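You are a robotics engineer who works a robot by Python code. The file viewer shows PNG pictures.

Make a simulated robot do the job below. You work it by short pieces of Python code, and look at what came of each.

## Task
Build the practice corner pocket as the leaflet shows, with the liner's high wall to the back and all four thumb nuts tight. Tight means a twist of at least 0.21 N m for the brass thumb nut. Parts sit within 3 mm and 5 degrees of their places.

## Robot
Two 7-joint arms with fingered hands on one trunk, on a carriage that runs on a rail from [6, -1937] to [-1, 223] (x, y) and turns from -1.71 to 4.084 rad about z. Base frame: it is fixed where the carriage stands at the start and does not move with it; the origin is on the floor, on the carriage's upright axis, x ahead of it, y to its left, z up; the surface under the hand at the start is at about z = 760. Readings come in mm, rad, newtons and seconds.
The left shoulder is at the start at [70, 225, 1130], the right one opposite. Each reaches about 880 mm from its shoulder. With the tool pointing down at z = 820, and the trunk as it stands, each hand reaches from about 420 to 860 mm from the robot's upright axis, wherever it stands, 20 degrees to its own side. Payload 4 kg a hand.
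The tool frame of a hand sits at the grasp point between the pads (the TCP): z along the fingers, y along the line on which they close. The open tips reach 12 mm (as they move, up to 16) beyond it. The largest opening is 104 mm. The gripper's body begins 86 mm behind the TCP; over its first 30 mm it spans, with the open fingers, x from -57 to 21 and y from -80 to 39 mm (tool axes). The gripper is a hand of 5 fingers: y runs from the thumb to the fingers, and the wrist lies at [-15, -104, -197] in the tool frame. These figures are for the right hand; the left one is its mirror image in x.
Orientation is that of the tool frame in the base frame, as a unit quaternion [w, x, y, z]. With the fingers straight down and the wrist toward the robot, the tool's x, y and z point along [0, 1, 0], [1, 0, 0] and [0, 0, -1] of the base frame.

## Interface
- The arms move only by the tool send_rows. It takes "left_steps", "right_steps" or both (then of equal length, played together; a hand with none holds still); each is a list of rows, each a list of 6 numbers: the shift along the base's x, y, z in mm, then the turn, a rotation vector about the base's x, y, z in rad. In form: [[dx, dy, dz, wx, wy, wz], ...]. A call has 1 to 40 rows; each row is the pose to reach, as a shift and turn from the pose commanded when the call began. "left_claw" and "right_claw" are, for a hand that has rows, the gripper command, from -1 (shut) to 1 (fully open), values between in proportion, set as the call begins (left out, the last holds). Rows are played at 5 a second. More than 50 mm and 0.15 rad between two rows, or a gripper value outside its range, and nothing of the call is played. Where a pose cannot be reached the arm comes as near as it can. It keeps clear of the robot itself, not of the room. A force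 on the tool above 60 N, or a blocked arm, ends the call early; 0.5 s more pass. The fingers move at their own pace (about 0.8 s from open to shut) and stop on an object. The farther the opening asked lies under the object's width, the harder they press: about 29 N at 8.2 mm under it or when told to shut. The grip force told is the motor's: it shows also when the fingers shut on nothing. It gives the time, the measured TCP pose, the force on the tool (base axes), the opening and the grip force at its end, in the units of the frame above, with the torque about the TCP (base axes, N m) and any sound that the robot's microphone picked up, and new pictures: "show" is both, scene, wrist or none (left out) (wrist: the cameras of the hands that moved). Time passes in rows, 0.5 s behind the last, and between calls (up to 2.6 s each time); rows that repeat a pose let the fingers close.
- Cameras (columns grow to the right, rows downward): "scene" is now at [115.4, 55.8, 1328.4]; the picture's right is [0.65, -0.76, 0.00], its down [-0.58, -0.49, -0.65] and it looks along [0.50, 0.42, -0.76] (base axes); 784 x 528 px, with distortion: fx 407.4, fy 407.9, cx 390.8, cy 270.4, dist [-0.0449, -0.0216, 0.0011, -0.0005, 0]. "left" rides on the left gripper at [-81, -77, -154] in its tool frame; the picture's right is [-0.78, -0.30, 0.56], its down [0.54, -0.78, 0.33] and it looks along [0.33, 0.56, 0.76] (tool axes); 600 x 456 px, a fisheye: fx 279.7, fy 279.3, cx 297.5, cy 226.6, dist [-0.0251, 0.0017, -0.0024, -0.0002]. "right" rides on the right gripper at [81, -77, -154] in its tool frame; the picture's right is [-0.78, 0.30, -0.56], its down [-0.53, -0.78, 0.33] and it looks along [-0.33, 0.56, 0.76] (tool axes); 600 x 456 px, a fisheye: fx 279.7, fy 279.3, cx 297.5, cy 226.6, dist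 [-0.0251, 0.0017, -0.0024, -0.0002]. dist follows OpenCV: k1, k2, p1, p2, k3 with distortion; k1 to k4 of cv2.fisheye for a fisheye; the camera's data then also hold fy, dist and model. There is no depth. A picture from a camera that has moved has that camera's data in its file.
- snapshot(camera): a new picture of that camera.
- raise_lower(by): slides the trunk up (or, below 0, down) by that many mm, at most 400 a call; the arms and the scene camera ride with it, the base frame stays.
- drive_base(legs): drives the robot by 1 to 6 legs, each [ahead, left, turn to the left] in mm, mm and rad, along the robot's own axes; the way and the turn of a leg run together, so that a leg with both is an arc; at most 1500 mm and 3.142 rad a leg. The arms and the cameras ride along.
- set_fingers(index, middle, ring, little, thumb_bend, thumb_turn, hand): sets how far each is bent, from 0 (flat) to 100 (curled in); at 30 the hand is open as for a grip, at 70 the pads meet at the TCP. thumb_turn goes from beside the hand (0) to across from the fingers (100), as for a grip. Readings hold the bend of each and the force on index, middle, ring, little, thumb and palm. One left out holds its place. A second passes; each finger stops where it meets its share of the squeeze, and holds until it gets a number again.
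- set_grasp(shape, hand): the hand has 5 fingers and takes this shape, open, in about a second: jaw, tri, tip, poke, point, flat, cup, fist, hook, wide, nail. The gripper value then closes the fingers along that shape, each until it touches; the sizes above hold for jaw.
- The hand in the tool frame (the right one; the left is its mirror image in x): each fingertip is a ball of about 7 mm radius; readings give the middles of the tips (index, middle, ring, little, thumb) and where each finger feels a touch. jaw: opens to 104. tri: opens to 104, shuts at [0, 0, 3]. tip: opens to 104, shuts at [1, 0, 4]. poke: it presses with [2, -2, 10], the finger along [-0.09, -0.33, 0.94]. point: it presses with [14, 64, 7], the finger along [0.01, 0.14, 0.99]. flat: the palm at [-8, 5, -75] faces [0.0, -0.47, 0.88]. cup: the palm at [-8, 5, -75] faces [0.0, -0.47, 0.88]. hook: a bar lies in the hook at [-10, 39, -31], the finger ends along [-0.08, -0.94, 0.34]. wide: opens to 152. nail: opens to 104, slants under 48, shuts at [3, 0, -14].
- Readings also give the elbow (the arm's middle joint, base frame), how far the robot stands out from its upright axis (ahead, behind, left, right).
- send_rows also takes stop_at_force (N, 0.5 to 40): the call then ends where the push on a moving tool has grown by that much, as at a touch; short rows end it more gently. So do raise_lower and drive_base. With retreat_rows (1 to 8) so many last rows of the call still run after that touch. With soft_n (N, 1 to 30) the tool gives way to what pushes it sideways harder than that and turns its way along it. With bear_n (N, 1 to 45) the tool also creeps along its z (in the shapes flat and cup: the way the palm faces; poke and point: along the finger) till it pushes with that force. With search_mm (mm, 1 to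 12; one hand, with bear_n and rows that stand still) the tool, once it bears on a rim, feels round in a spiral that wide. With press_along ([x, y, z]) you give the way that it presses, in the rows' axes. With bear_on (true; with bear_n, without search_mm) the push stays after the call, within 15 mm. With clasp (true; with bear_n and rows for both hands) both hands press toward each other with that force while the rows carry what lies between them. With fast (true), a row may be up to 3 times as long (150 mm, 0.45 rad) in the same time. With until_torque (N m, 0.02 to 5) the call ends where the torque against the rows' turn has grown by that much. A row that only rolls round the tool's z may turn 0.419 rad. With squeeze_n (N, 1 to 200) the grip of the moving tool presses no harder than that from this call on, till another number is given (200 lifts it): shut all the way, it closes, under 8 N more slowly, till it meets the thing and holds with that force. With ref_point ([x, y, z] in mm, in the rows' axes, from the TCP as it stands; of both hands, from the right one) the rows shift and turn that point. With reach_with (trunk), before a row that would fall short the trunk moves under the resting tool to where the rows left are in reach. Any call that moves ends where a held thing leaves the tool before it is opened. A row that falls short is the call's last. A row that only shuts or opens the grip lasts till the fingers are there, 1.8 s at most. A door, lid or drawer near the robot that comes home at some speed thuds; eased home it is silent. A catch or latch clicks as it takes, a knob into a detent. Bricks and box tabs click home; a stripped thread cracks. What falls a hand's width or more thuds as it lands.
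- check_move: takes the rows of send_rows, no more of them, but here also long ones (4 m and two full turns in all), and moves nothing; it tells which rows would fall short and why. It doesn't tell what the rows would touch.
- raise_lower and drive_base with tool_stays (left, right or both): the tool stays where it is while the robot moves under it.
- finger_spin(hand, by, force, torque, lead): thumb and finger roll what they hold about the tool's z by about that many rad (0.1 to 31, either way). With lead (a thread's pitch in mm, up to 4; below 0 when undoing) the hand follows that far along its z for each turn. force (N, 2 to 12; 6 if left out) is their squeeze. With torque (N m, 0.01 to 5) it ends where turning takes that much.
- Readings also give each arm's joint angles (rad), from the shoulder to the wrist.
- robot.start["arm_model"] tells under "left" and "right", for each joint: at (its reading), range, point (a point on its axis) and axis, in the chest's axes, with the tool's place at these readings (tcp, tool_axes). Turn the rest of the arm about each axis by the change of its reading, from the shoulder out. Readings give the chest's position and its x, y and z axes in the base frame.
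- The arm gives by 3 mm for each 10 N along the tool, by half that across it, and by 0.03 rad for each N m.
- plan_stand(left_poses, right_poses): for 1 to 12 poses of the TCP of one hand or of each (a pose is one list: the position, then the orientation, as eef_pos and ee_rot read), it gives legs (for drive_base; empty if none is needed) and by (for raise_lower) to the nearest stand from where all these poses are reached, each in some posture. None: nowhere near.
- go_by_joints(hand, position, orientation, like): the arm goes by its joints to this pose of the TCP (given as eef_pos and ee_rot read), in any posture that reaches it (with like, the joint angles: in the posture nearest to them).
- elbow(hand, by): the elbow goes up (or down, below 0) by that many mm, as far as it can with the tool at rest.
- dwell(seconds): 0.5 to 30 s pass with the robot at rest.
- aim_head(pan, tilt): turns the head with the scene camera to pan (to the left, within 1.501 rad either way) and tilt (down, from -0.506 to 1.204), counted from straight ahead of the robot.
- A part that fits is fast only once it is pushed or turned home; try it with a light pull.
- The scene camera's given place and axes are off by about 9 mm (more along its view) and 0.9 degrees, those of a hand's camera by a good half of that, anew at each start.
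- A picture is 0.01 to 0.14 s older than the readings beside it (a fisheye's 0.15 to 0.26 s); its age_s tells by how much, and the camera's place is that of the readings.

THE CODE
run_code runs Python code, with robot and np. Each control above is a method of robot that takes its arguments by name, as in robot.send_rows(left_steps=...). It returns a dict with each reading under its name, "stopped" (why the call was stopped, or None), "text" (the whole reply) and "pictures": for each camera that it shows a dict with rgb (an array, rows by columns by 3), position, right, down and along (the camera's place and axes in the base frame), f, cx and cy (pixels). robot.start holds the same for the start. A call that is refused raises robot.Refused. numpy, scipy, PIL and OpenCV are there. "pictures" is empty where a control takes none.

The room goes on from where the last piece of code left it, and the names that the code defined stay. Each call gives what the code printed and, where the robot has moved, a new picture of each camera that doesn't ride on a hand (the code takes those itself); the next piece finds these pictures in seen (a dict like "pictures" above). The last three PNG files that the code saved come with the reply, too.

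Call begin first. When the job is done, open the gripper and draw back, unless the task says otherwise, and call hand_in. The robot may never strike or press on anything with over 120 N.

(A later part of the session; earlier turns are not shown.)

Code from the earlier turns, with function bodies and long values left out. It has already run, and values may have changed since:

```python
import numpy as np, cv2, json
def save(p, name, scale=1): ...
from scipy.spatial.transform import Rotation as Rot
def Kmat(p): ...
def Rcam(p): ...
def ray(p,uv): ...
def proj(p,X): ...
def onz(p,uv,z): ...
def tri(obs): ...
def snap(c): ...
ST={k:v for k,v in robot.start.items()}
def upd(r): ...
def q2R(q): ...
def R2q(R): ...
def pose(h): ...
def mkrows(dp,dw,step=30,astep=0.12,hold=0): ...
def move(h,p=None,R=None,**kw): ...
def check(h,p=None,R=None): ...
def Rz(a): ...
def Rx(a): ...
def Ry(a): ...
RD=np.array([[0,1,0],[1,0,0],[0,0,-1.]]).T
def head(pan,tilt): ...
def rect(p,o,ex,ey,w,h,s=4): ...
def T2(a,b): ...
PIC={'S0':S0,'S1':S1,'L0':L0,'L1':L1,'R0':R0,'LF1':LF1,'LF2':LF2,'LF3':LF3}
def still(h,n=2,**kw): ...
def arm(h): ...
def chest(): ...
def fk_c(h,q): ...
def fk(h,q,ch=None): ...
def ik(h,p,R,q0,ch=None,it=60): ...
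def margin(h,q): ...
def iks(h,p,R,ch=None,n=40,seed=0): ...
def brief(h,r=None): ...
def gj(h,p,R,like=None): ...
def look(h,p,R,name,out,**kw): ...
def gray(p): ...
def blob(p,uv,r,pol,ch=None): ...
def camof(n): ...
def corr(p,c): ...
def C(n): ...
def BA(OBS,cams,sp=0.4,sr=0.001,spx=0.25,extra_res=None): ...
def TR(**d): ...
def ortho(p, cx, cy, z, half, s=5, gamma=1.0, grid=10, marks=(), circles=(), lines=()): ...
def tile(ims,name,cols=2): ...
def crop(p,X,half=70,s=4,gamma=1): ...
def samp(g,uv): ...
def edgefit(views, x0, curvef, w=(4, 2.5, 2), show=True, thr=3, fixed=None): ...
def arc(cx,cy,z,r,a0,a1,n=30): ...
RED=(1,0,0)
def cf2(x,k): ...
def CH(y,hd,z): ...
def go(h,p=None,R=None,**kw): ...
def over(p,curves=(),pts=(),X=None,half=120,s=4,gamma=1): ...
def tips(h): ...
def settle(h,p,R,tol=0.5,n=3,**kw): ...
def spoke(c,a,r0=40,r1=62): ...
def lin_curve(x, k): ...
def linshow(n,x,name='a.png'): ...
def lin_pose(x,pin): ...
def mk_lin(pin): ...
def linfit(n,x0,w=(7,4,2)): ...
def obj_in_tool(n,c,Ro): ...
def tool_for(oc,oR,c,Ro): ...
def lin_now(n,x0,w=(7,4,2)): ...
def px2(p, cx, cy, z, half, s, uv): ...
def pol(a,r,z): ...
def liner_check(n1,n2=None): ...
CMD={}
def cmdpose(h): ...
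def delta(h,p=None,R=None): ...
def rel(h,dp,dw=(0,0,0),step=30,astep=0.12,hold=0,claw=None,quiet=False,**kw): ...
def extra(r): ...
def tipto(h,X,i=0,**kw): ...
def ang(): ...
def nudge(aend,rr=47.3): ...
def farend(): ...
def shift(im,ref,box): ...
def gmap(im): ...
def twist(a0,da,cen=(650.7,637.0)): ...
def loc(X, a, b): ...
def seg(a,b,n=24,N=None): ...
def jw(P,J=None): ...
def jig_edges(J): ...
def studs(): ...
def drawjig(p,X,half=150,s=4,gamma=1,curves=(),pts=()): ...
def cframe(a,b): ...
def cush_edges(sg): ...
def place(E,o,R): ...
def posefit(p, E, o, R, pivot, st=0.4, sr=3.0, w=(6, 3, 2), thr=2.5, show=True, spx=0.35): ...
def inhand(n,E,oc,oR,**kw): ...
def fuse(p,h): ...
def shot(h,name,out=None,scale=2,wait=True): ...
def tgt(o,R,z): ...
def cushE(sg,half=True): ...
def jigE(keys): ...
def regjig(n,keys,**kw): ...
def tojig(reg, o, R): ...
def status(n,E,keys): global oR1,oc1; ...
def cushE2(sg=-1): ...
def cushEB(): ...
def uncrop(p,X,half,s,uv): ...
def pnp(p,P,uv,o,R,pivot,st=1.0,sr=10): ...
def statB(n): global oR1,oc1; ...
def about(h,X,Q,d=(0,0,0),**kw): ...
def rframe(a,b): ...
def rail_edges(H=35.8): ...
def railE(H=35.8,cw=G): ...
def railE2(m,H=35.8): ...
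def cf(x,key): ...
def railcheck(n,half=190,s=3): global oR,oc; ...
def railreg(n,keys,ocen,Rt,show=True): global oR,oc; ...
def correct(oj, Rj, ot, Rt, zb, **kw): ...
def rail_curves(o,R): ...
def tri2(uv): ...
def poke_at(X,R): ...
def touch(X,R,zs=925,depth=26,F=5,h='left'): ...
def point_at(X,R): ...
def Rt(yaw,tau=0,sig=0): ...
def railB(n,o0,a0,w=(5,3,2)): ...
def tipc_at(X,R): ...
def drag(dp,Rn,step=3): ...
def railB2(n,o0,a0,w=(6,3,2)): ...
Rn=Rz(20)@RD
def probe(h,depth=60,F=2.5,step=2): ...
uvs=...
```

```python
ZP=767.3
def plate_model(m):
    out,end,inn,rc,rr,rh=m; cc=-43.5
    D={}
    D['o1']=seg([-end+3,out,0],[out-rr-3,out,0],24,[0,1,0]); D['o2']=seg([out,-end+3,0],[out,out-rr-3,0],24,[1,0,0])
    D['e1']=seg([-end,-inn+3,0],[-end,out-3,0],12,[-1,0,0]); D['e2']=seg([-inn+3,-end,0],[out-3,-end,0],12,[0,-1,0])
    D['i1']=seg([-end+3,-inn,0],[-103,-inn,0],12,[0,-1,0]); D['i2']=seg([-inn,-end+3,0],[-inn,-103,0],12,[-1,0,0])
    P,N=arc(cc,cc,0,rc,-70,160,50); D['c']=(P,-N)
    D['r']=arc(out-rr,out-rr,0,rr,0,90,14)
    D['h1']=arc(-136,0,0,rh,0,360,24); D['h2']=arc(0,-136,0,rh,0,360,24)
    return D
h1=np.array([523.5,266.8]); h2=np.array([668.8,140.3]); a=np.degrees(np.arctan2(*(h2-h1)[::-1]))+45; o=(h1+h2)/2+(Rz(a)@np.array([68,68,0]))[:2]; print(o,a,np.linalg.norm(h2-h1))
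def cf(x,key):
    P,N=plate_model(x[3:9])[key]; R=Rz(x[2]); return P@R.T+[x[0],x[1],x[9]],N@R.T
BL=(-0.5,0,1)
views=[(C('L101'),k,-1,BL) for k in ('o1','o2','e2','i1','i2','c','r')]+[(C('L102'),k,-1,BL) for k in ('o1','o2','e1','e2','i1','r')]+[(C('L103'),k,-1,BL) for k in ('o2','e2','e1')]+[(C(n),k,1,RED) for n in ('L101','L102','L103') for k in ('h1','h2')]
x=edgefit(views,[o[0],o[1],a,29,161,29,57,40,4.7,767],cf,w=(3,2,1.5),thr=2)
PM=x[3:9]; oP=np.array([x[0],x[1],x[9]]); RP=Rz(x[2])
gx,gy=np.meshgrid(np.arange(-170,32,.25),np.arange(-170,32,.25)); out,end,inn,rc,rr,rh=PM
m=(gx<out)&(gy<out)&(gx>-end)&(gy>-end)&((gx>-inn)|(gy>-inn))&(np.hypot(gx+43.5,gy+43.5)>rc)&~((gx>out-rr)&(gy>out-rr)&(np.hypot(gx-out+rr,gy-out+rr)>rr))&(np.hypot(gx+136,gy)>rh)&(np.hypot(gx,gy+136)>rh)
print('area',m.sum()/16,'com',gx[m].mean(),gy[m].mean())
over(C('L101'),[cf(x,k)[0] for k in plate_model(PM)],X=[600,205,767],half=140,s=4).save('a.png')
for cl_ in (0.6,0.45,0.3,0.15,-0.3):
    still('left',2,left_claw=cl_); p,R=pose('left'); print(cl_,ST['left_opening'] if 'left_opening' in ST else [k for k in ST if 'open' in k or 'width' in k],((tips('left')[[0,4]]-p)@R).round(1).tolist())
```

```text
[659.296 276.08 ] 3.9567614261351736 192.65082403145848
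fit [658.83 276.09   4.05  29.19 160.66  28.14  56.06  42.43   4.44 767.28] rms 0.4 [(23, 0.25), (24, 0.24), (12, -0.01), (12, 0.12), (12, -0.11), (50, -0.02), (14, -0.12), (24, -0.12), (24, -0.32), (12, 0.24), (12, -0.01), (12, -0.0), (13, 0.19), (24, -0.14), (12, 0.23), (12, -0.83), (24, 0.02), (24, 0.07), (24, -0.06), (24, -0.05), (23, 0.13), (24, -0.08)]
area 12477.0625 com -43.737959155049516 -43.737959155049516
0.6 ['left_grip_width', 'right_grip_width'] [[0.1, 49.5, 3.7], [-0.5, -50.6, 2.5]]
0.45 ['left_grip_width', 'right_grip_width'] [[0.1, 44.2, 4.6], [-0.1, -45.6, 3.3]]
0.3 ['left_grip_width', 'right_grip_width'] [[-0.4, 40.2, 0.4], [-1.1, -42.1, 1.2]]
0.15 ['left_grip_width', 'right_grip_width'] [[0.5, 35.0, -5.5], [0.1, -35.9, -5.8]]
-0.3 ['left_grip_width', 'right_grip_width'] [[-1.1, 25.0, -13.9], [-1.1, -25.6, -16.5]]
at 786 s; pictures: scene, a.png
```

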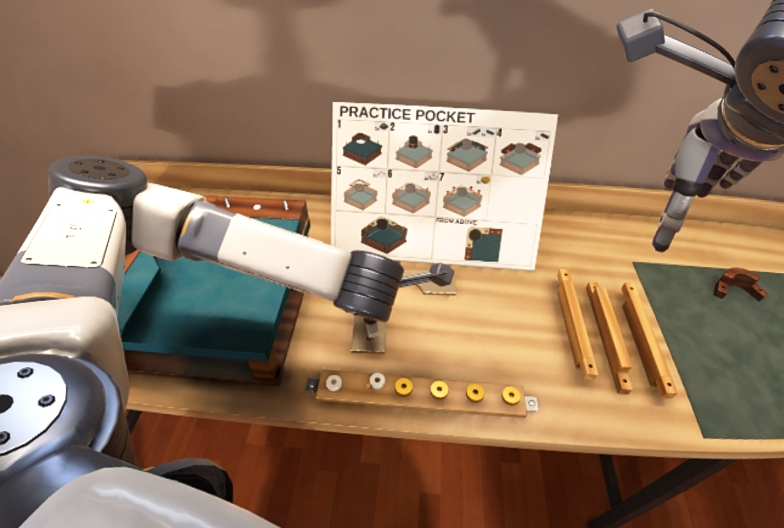

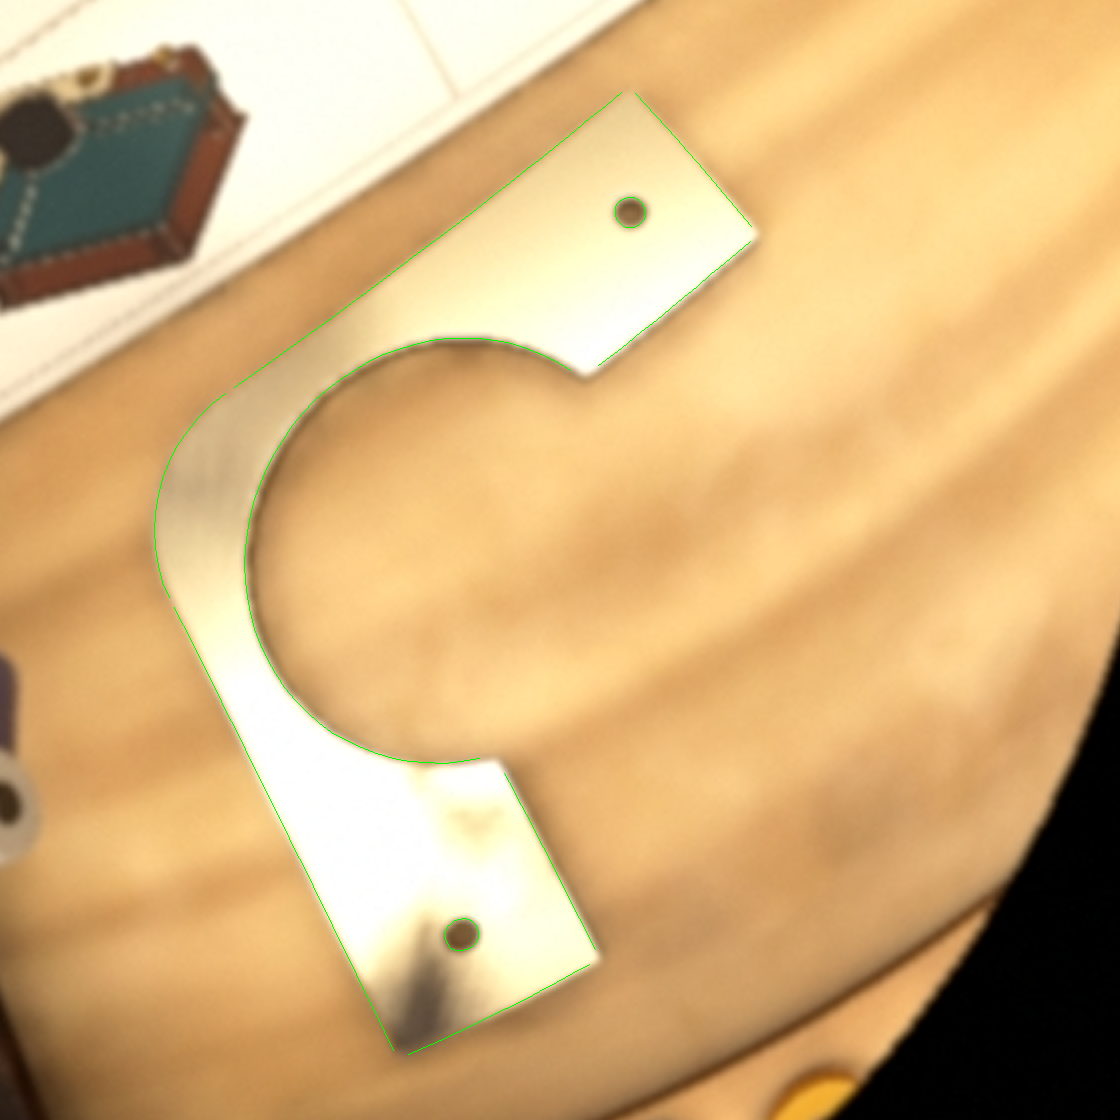

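```python
print(onz(C('L103'),np.array([[200,185.],[300,142],[400,97]]),760).round(1))
def pw(P,o=None,R=None): 
    o=oP if o is None else o; R=RP if R is None else R
    return o+R@np.asarray(P,float)
dgl=np.array([1,1,0])/np.sqrt(2); gP=pw(np.array([-43.5,-43.5,0])+dgl*(56.3+85.2)/2); print(gP)
RgP=Rz(49)@RD
def nail_at(X,R): return np.asarray(X,float)-R@np.array([-1.5,-0.3,0])
q=nail_at([gP[0],gP[1],800],RgP)
check('left',q,RgP)
s=iks('left',q-[0,0,48],RgP,n=60); s=[t for t in s if t[2][2]>1050 and t[0]>0.05 and t[1][5]<0]
for m,qq,e in s[:6]: print('   ',round(m,2),qq.round(2).tolist(),np.round(e).tolist())
```

```text
[[725.  354.8 760. ]
 [716.8 222.7 760. ]
 [722.6 132.6 760. ]]
[664.88  283.067 767.281]
every row is in reach
left fingertips at the last pose, as now bent (base frame): [[682.0, 302.0, 813.0], [654.0, 288.0, 846.0], [640.0, 296.0, 854.0], [631.0, 302.0, 861.0], [648.0, 265.0, 815.0]]
    0.52 [1.4, 0.83, -1.95, 1.58, 0.91, -1.49, 2.32] [492.0, 481.0, 1103.0]
    0.51 [1.48, 0.81, -2.06, 1.58, 0.96, -1.44, 2.35] [496.0, 473.0, 1118.0]
    0.38 [1.56, 0.77, -2.18, 1.58, 1.02, -1.38, 2.39] [500.0, 462.0, 1136.0]
at 786 s; pictures: scene
```

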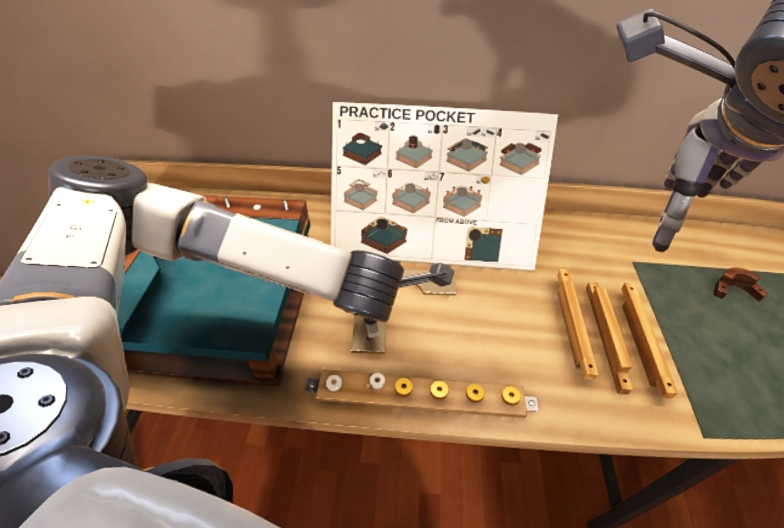

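```python
go('left',q,RgP,step=25,claw=-0.2,hold=2)
go('left',nail_at([gP[0],gP[1],768],RgP),RgP,step=10,hold=2)
shot('left','L105')
T=tips('left'); print(T[[0,4]], ST['left_grip_width'])
def plate_curves(o,R,keys=None): return [P@R.T+o for k,(P,N) in plate_model(PM).items() if keys is None or k in keys]
r=rel('left',[0,0,-20],step=1.5,stop_at_force=2.5)
r=rel('left',[0,0,0],hold=3,bear_n=3); print(tips('left')[[0,4]])
shot('left','L106')
tile([over(C(n),plate_curves(oP,RP),X=gP,half=100,s=3.9) for n in ('L105','L106')],'a.png',2)
```

```text
left t 787.4 stop None pos [665.8, 282.9, 800.8] q [0.001, 0.351, 0.937, 0.0] F [0.1, 1.0, -0.2] T [0.01, 0.02, 0.01] w 41.3 gf 0.0 ff [0.0, 0.0, 0.1, 0.0, 0.0, 0.0]
  elbow [476.8, 507.2, 1077.2] q [1.251, 0.897, -1.585, 1.656, 0.808, -1.693, 2.175] chest [0.2, 221.7, 1150.4]
left t 788.6 stop None pos [664.8, 285.8, 766.1] q [0.001, 0.351, 0.937, 0.001] F [0.2, 0.0, -0.2] T [-0.03, 0.01, 0.01] w 41.3 gf 0.1 ff [0.0, 0.0, 0.1, 0.0, 0.0, 0.1]
  elbow [477.3, 499.6, 1067.8] q [1.223, 0.881, -1.632, 1.62, 0.789, -1.63, 2.21] chest [1.4, 222.0, 1147.7]
[[683.877 304.7   780.172]
 [646.403 263.072 781.327]] 41.3
left t 792.2 stop stopped in row 12 (left hand): the force on the tool changed by as much as was asked; the commanded pose now lies on the row's line, as far along as the tool got pos [662.6, 285.7, 753.9] q [0.002, 0.351, 0.936, 0.0] F [-0.3, 0.1, 1.1] T [0.04, -0.03, -0.01] w 41.3 gf 0.0 ff [1.4, 0.1, 0.0, 0.0, 0.0, 0.1]
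  >> left_touch: [[-5.5, 23.5, -6.3], -, -, -, -] | stopped in row 12 (left hand): the force on the tool changed by as much as was asked; the commanded pose now lies on the row's line, as far along as the tool got
left t 793.2 stop None pos [664.1, 285.4, 754.3] q [0.003, 0.351, 0.936, 0.001] F [-0.9, -1.2, 2.3] T [0.05, -0.04, 0.0] w 42.2 gf 0.1 ff [2.8, 0.0, 0.0, 0.0, 0.0, 0.0]
  >> left_touch: [[-4.9, 24.2, -7.5], -, -, -, -]
[[682.927 305.399 767.715]
 [645.831 262.906 769.29 ]]
at 794 s; pictures: scene, a.png
```

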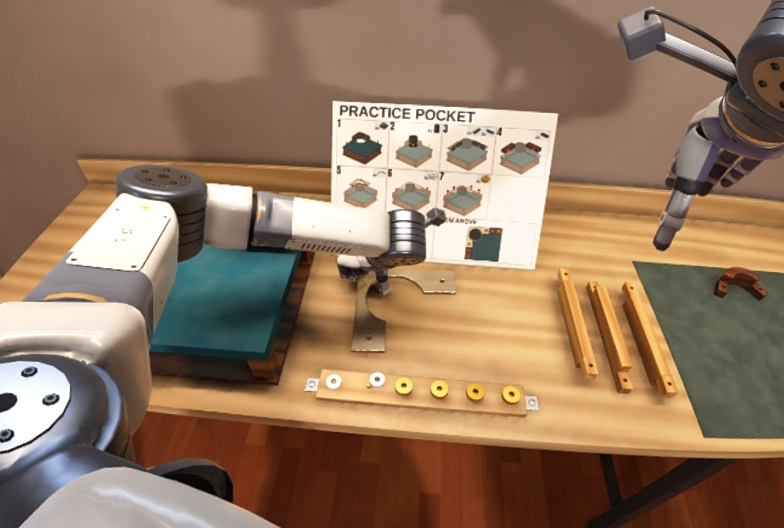

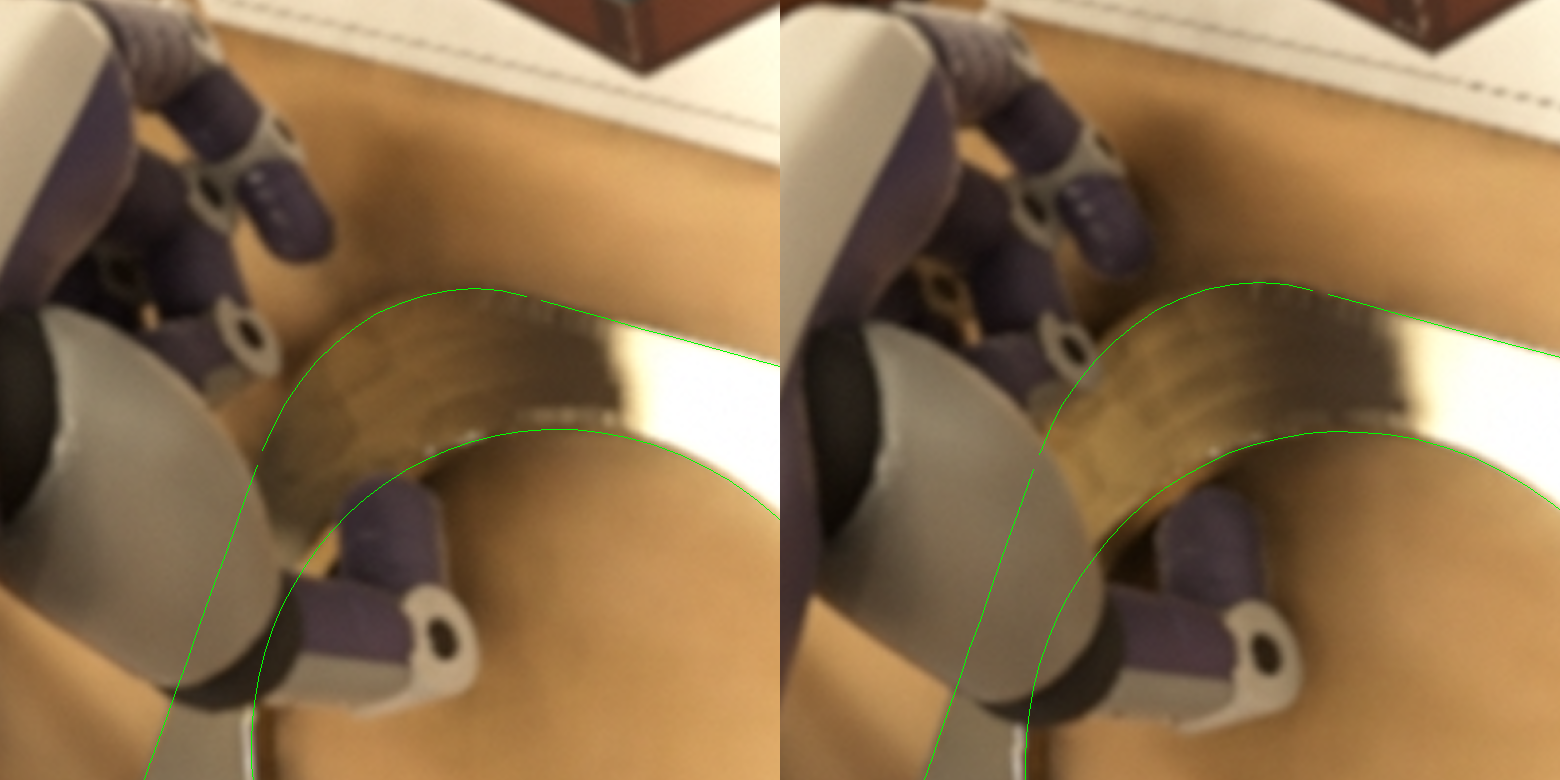

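```python
rel('left',[0,0,4],step=2,quiet=True)
RgP=Rt(49,2.5)
q=np.array([gP[0],gP[1],770.5])-RgP@np.array([-1.5,-0.3,-14.5])
go('left',q,RgP,step=3,hold=2)
r=rel('left',[0,0,-8],step=1,stop_at_force=2)
r=rel('left',[0,0,0],hold=3,bear_n=3); print(tips('left')[[0,4]])
```

```text
left t 795.5 stop None pos [664.4, 286.6, 754.5] q [0.009, 0.349, 0.937, 0.02] F [0.1, -0.3, 0.2] T [0.02, -0.02, -0.02] w 41.5 gf 0.0 ff [0.0, 0.1, 0.1, 0.1, 0.1, 0.1]
  elbow [479.9, 492.3, 1057.4] q [1.197, 0.852, -1.646, 1.599, 0.742, -1.642, 2.236] chest [1.4, 222.0, 1147.7]
left t 796.7 stop stopped in row 3 (left hand): the force on the tool changed by as much as was asked; the commanded pose now lies on the row's line, as far along as the tool got pos [664.3, 286.4, 754.1] q [0.009, 0.349, 0.937, 0.02] F [1.0, 0.1, 0.1] T [0.01, 0.0, 0.0] w 41.5 gf 0.2 ff [0.2, 0.0, 0.0, 0.1, 0.2, 0.0]
  >> stopped in row 3 (left hand): the force on the tool changed by as much as was asked; the commanded pose now lies on the row's line, as far along as the tool got
left t 797.6 stop None pos [664.0, 284.0, 754.1] q [0.009, 0.349, 0.937, 0.02] F [-0.3, 0.6, 3.7] T [-0.07, 0.11, -0.03] w 41.5 gf 0.0 ff [0.0, 0.1, 0.1, 0.0, 3.7, 0.0]
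  >> left_touch: [-, -, -, -, [2.2, -29.9, -7.2]]
[[682.429 303.994 768.906]
 [645.48  260.971 767.924]]
at 798 s; pictures: scene
```

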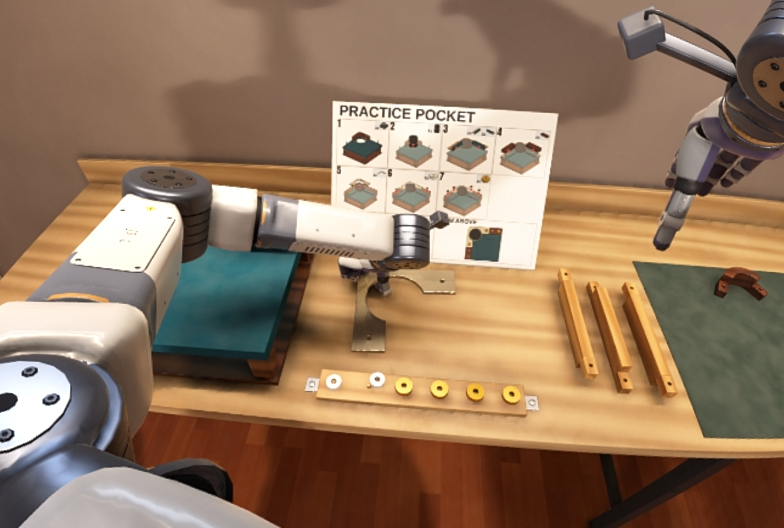

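```python
r=rel('left',[0,0,0],hold=6,bear_n=3,claw=-1,squeeze_n=20); print(tips('left')[[0,4]])
shot('left','L107')
for i in range(3):
    r=rel('left',[0,0,3],step=1.5,hold=3); print('   meanF',ST['left_mean force'])
    if r['stopped']: break
shot('left','L108')
tile([over(C(n),plate_curves(oP+d,RP),X=gP+[0,-60,0],half=190,s=2) for n,d in (('L107',0),('L108',np.array([0,0,8])))],'a.png',2)
```

```text
left t 800.4 stop None pos [664.0, 284.1, 754.5] q [0.008, 0.35, 0.937, 0.018] F [-1.5, -0.6, 2.5] T [-0.11, 0.1, 0.06] w 24.6 gf 20.0 ff [18.2, 0.1, 0.0, 0.0, 18.8, 0.0]
  >> left_touch: [[-3.3, 15.1, -10.7], -, -, -, [0.2, -16.5, -7.7]]
[[678.451 295.76  768.137]
 [651.293 265.397 768.135]]
left t 802.1 stop None pos [663.3, 285.1, 754.8] q [0.008, 0.35, 0.937, 0.018] F [0.8, -0.4, -0.1] T [-0.06, 0.04, 0.05] w 24.1 gf 19.9 ff [17.4, 0.0, 0.0, 0.0, 17.5, 0.0]
  >> left_touch: [[-2.2, 15.1, -11.3], -, -, -, [0.4, -16.4, -7.5]]
   meanF [-0.12, -0.38, -0.6]
left t 803.2 stop None pos [664.4, 284.5, 757.5] q [0.008, 0.35, 0.936, 0.021] F [0.0, 0.0, 0.0] T [-0.03, 0.0, 0.05] w 24.0 gf 19.6 ff [17.5, 0.1, 0.0, 0.0, 17.1, 0.0]
  >> left_touch: [[-2.6, 15.3, -10.1], -, -, -, [-0.5, -17.3, -8.7]]
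   meanF [0.29, 0.15, -1.12]
left t 804.3 stop None pos [665.4, 286.0, 761.4] q [0.008, 0.351, 0.936, 0.021] F [-0.7, 0.2, -1.2] T [0.01, -0.03, -0.03] w 23.6 gf 20.4 ff [17.9, 0.0, 0.0, 0.0, 18.5, 0.1]
  >> left_touch: [[-2.5, 14.7, -10.1], -, -, -, [-1.8, -17.4, -7.1]]
   meanF [-0.59, 0.18, -1.45]
at 805 s; pictures: scene, a.png
```

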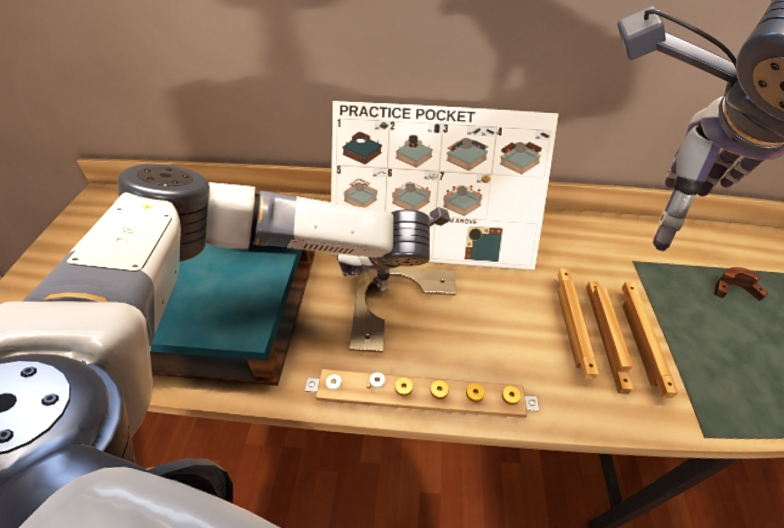

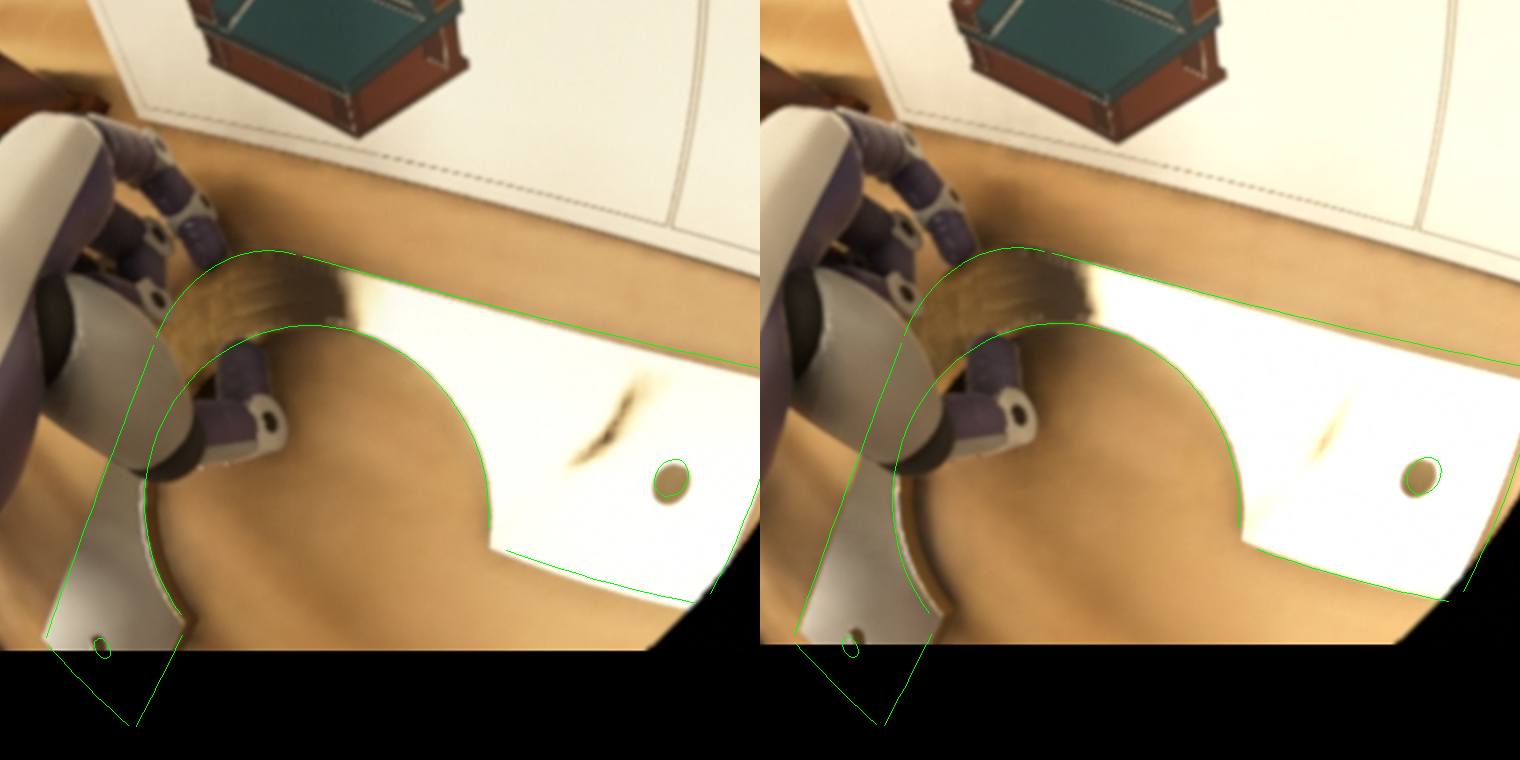

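```python
PD=plate_model(PM)
def plateE(keys,cw=BL,pol=0): return [PD[k]+((1,RED) if k[0]=='h' else (pol,cw)) for k in keys]
EP=plateE(['o2','i2','h2','r'])+[(PD['c'][0][:28],PD['c'][1][:28],0,BL),(PD['c'][0][40:],PD['c'][1][40:],0,BL)]
for i in range(2):
    r=rel('left',[0,0,4],step=1.5,hold=4); print('   meanF',ST['left_mean force'])
    if r['stopped']: break
shot('left','L109')
op,Rp_=oP.copy(),RP.copy()
for n,d in (('L107',0),('L108',7),('L109',8)):
    op,Rp_=posefit(C(n),EP,op+[0,0,d],Rp_,gP+[0,0,d],st=1.0,sr=4,w=(6,4,2)); print(n,op.round(1),np.degrees(Rot.from_matrix(Rp_@RP.T).as_rotvec()).round(2),[(op+Rp_@np.array(v)).round(1).tolist() for v in ([-160,-28,-7.5],[-28,-160,-7.5])])
over(C('L109'),plate_curves(op,Rp_),X=gP+[0,-60,0],half=220,s=2.5).save('a.png')
p=shot('scene','S11'); crop(p,[610,220,770],half=80,s=6).save('b.png')
```

```text
left t 806.4 stop None pos [664.1, 284.6, 763.8] q [0.009, 0.35, 0.936, 0.022] F [-0.8, 0.7, -2.1] T [0.07, -0.04, -0.02] w 23.1 gf 20.5 ff [17.0, 0.0, 0.0, 0.1, 17.8, 0.0]
  >> left_touch: [[-2.9, 14.3, -9.8], -, -, -, [-2.0, -17.2, -7.6]]
   meanF [-0.27, 0.13, -1.87]
left t 807.9 stop None pos [663.8, 283.8, 768.7] q [0.009, 0.35, 0.936, 0.022] F [-0.2, -0.1, -1.7] T [0.1, -0.08, 0.01] w 22.8 gf 19.6 ff [17.8, 0.1, 0.0, 0.0, 18.5, 0.0]
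  >> left_touch: [[-3.5, 14.0, -8.8], -, -, -, [-2.8, -17.0, -7.8]]
   meanF [-0.27, 0.03, -2.34]
posefit [ 0.89 -0.96 -0.83  0.03  0.82 -1.01] [(24, 0.09), (9, -0.13), (24, -1.05), (5, -0.57), (21, 0.18), (10, 0.02)]
L107 [659.6 275.2 766.5] [ 0.03  0.82 -1.01] [[501.2, 238.8, 761.3], [640.0, 114.0, 759.2]]
posefit [ 0.72  0.57 -0.16  2.17 -1.83 -0.34] [(24, 0.12), (10, -0.26), (24, -0.63), (9, -0.13), (23, 0.17), (10, -0.02)]
L108 [660.3 275.9 772.9] [ 2.22 -0.99 -1.34] [[502.0, 240.7, 761.2], [640.1, 115.1, 758.9]]
posefit [-0.69 -1.1  -1.71  1.75  0.12  1.53] [(24, 0.07), (10, -0.09), (24, -0.5), (11, 0.11), (23, 0.21), (6, -0.06)]
L109 [659.8 274.5 779. ] [ 3.98 -0.82  0.17] [[502.5, 235.5, 766.5], [643.9, 113.8, 760.1]]
at 809 s; pictures: scene, a.png, b.png
```

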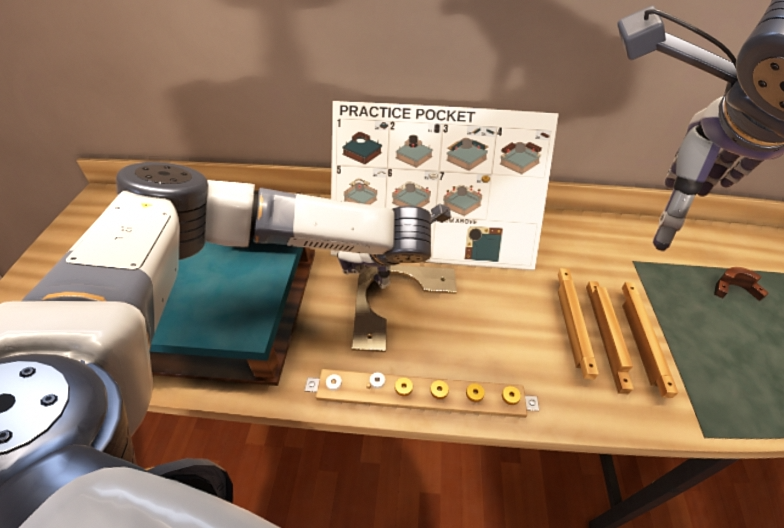

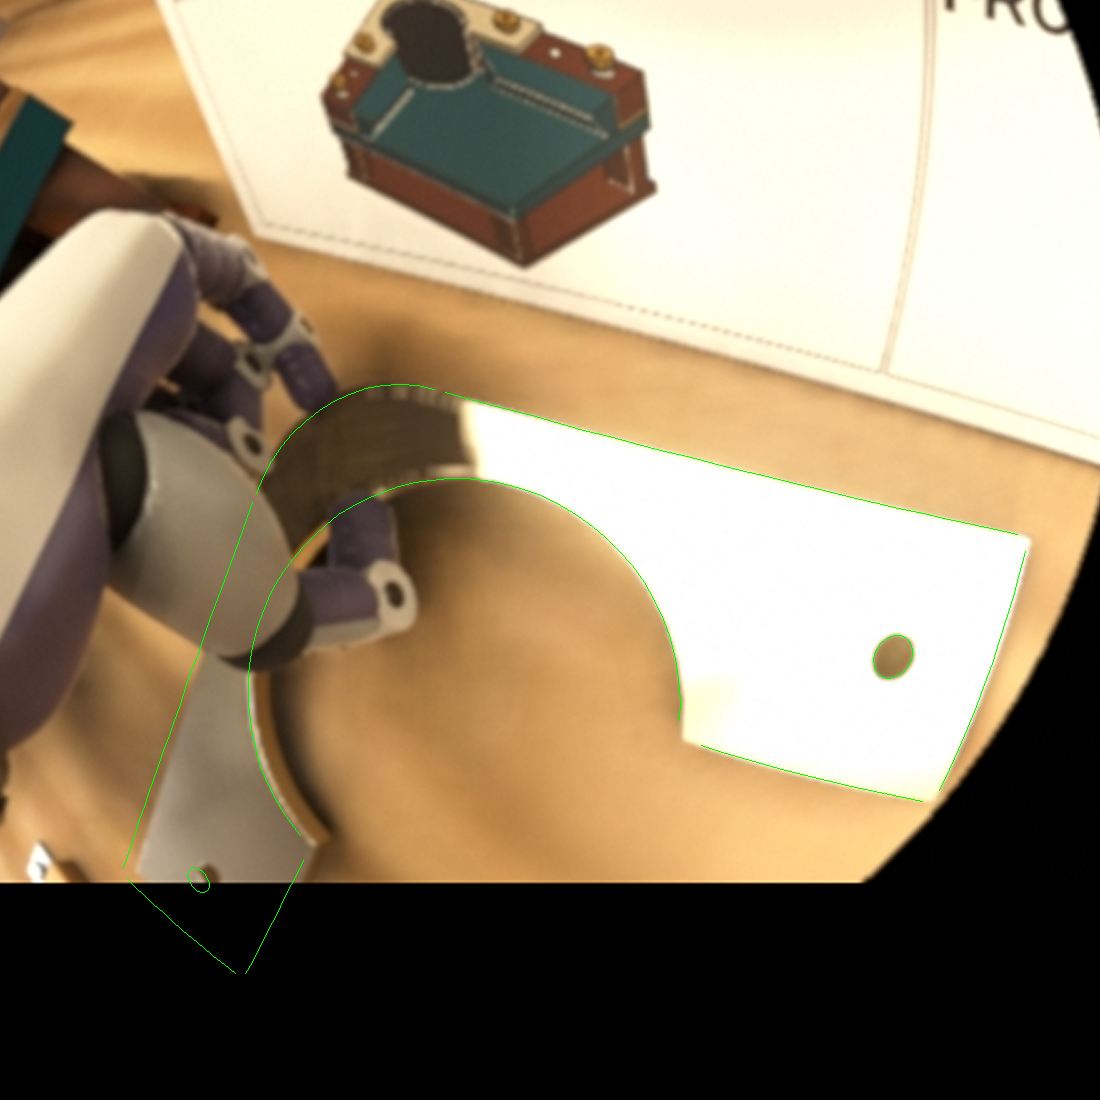

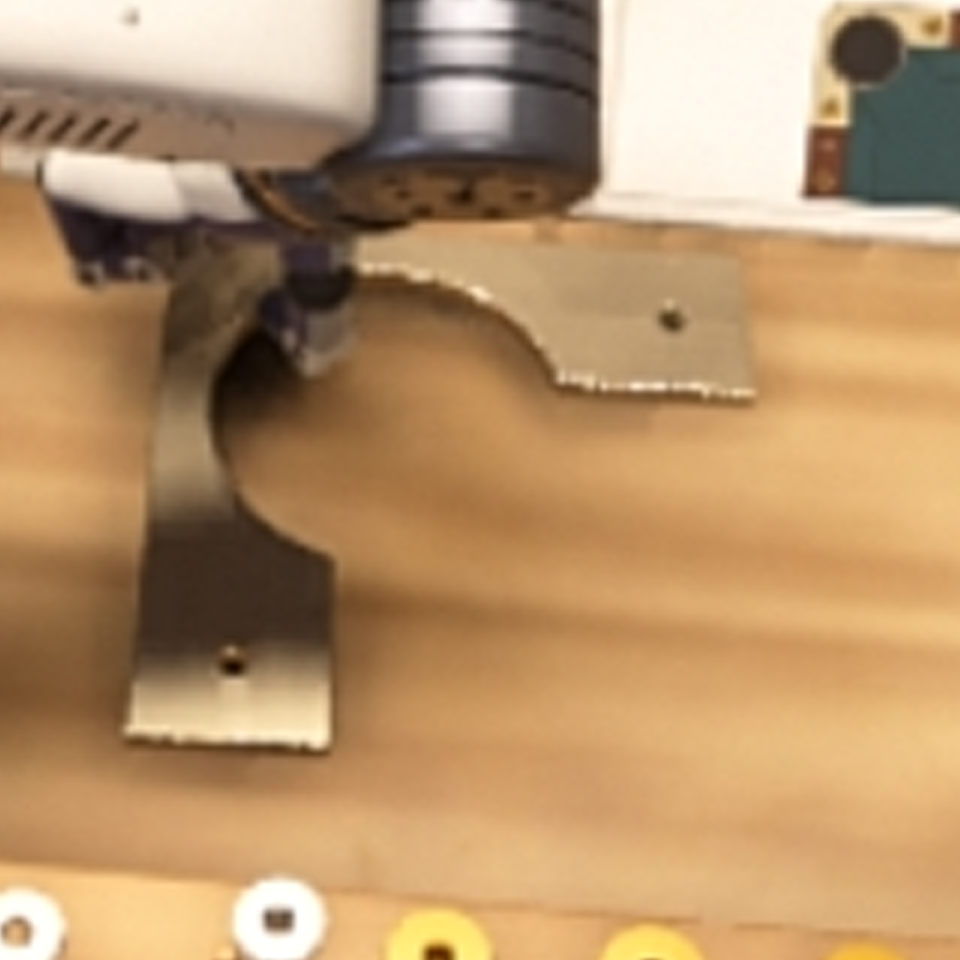

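```python
EP=plateE(['o2','i2','e2','h2'])+[(PD['c'][0][:22],PD['c'][1][:22],0,BL),(PD['c'][0][41:],PD['c'][1][41:],0,BL),seg([-150,29.2,0],[-70,29.2,0],14,[0,1,0])+(0,BL),(PD['r'][0][:7],PD['r'][1][:7],0,BL)]
def platefit(n,d=0,w=(6,4,2),st=1.0):
    global op,Rp_
    p,R=PIC[n]['tcp']; d=np.array([0,0,d]) if np.isscalar(d) else np.asarray(d)
    op,Rp_=posefit(C(n),EP,op+d,Rp_,p+R@np.array([-2,0,-10]),st=st,sr=4,w=w); print(n,op.round(1),np.degrees(Rot.from_matrix(Rp_@RP.T).as_rotvec()).round(2),[(op+Rp_@np.array(v)).round(1).tolist() for v in ([-160,-28,-7.5],[-28,-160,-7.5])])
platefit('L109',w=(8,5,3,2))
for i in range(2):
    r=rel('left',[0,0,4],step=1.5,hold=4); print('   meanF',ST['left_mean force'])
    shot('left','L110'); platefit('L110',4,w=(8,5,3,2))
    if r['stopped']: break
over(C('L110'),plate_curves(op,Rp_),X=gP+[0,-60,0],half=220,s=2.5).save('a.png')
p=shot('scene','S11'); crop(p,[610,220,770],half=80,s=6).save('b.png')
```

```text
posefit [-0.08 -0.04 -0.03 -0.11 -1.82 -0.12] [(24, 0.13), (10, -0.25), (6, -0.12), (24, -0.46), (21, 0.24), (9, -0.02), (14, 0.02), (6, -0.29)]
L109 [659.7 274.5 778.8] [ 3.86 -2.64  0.12] [[502.8, 235.7, 761.4], [644.0, 113.7, 759.7]]
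left t 810.0 stop None pos [663.3, 286.0, 773.2] q [0.008, 0.349, 0.937, 0.018] F [0.5, -0.1, -2.2] T [0.09, -0.08, 0.0] w 22.7 gf 19.8 ff [17.6, 0.0, 0.1, 0.0, 18.2, 0.0]
  >> left_touch: [[-3.3, 14.1, -8.3], -, -, -, [-3.9, -16.8, -7.0]]
   meanF [0.27, -0.07, -2.18]
posefit [-0.69  1.33 -1.15  0.84 -0.56 -1.13] [(24, 0.11), (11, -0.43), (8, -0.06), (24, -0.74), (21, 0.3), (9, -0.05), (14, 0.04), (6, 0.16)]
L110 [658.9 275.9 781.5] [ 4.68 -3.24 -1.01] [[501.3, 240.6, 762.0], [640.2, 115.8, 759.8]]
left t 812.1 stop None pos [665.0, 284.7, 778.1] q [0.008, 0.349, 0.937, 0.018] F [0.0, -0.2, -3.3] T [0.14, -0.13, -0.01] w 22.6 gf 19.4 ff [17.8, 0.0, 0.0, 0.1, 18.8, 0.1]
  >> left_touch: [[-3.4, 13.8, -8.7], -, -, -, [-2.9, -16.8, -6.4]]
   meanF [-0.19, 0.0, -2.45]
posefit [ 0.41 -0.14  0.33  1.14 -0.96 -0.84] [(24, 0.12), (11, -0.5), (9, -0.01), (24, -0.5), (21, 0.3), (9, 0.05), (14, 0.01), (6, 0.37)]
L110 [659.2 275.9 785.5] [ 5.8  -4.22 -1.85] [[501.6, 243.3, 762.8], [638.6, 116.6, 760.4]]
at 813 s; pictures: scene, a.png, b.png
```

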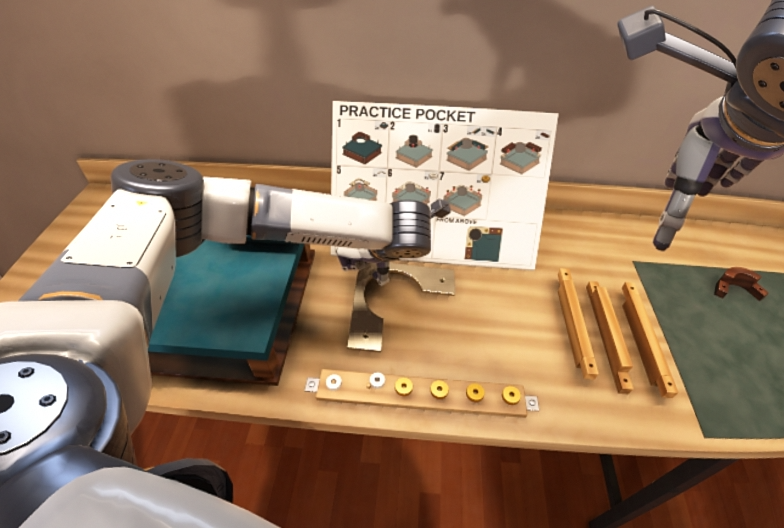

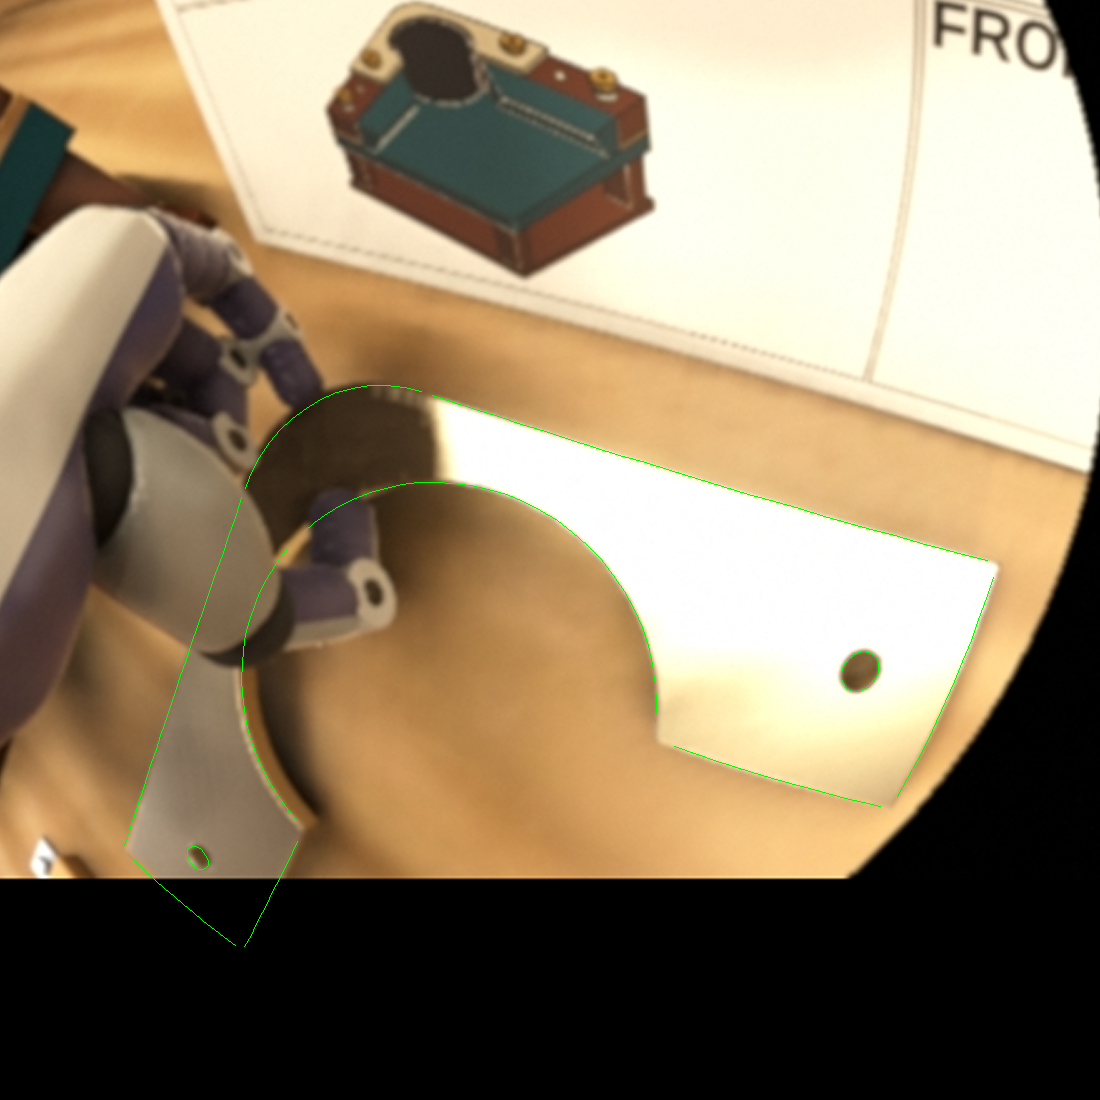

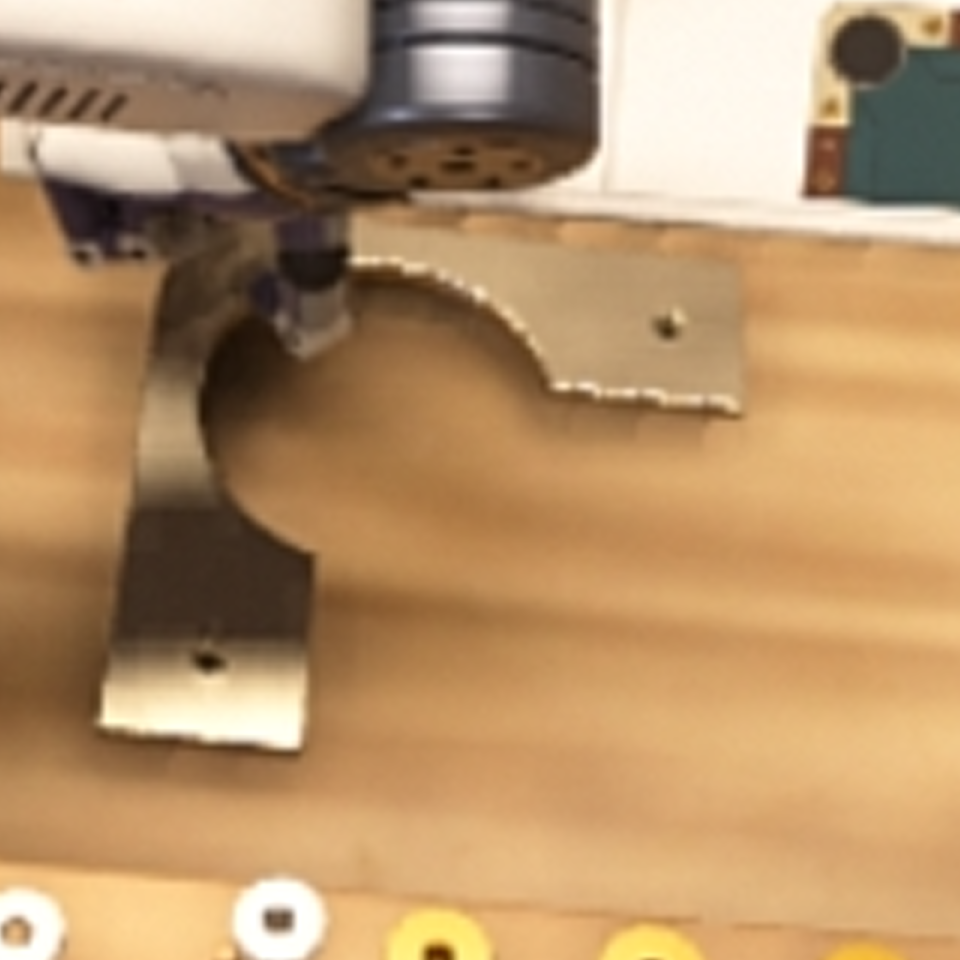

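```python
def turn_about(h,X,Qm,d=(0,0,0),**kw):
    p,R=cmdpose(h); pn=X+Qm@(p-X)+np.asarray(d,float)
    return rel(h,pn-p,Rot.from_matrix(Qm).as_rotvec(),**kw)
axt=Rz(49)@np.array([0,1,0.])
X=pose('left')[0]+pose('left')[1]@np.array([-2,0,-10.])
Qm=Rot.from_rotvec(axt*np.radians(7.5)).as_matrix()
turn_about('left',X,Qm,[0,0,-12],step=2,astep=0.015,hold=4); print(ST['left_mean force'])
op=X+Qm@(op-X)+[0,0,-12]; Rp_=Qm@Rp_
for i in range(3):
    shot('left','L111'); platefit('L111',0,w=(8,5,3,2)); print(ST['left_mean force'],ST['left_grip_width'])
    upd(robot.dwell(seconds=4))
over(C('L111'),plate_curves(op,Rp_),X=gP+[0,-60,0],half=220,s=2.5).save('a.png')
```

```text
left t 815.4 stop None pos [662.8, 284.5, 764.3] q [-0.016, 0.349, 0.936, -0.042] F [0.3, 0.0, -2.2] T [0.12, -0.1, 0.02] w 22.1 gf 19.5 ff [18.7, 0.0, 0.0, 0.0, 19.1, 0.0]
  >> left_touch: [[-3.5, 15.0, -6.8], -, -, -, [-3.3, -16.9, -7.1]]
[-0.35, 0.15, -2.47]
posefit [ 0.38  0.15 -1.85 -0.7  -2.24 -1.94] [(24, 0.19), (11, -0.41), (8, 0.03), (24, -0.52), (19, 0.29), (9, 0.03), (14, 0.03), (3, -1.26)]
L111 [659.2 276.1 772.8] [-0.59 -1.65 -3.83] [[499.6, 247.4, 761.1], [632.0, 115.9, 766.4]]
[0.0, 0.15, -2.42] 22.1
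posefit [ 1.13  3.76 -4.4  -2.84 -0.96  2.6 ] [(8, -1.0), (0, None), (10, 0.04), (7, 0.52), (6, -0.2), (9, 0.11), (13, 0.02), (7, 0.33)]
L111 [660.7 279.5 768.7] [-3.36 -2.72 -1.2 ] [[502.7, 243.0, 755.9], [640.8, 118.1, 769.8]]
[-0.09, 0.2, -2.7] 21.7
posefit [-0.34 -4.12  3.31  4.3   1.53 -0.46] [(24, 0.11), (12, -0.28), (11, -0.16), (24, -0.62), (21, 0.14), (9, -0.03), (14, 0.06), (5, -1.21)]
L111 [660.1 275.9 771.9] [ 0.91 -1.13 -1.71] [[501.6, 241.5, 760.7], [638.9, 115.0, 761.4]]
[0.23, -0.26, -2.4] 21.7
at 829 s; pictures: scene, a.png
```

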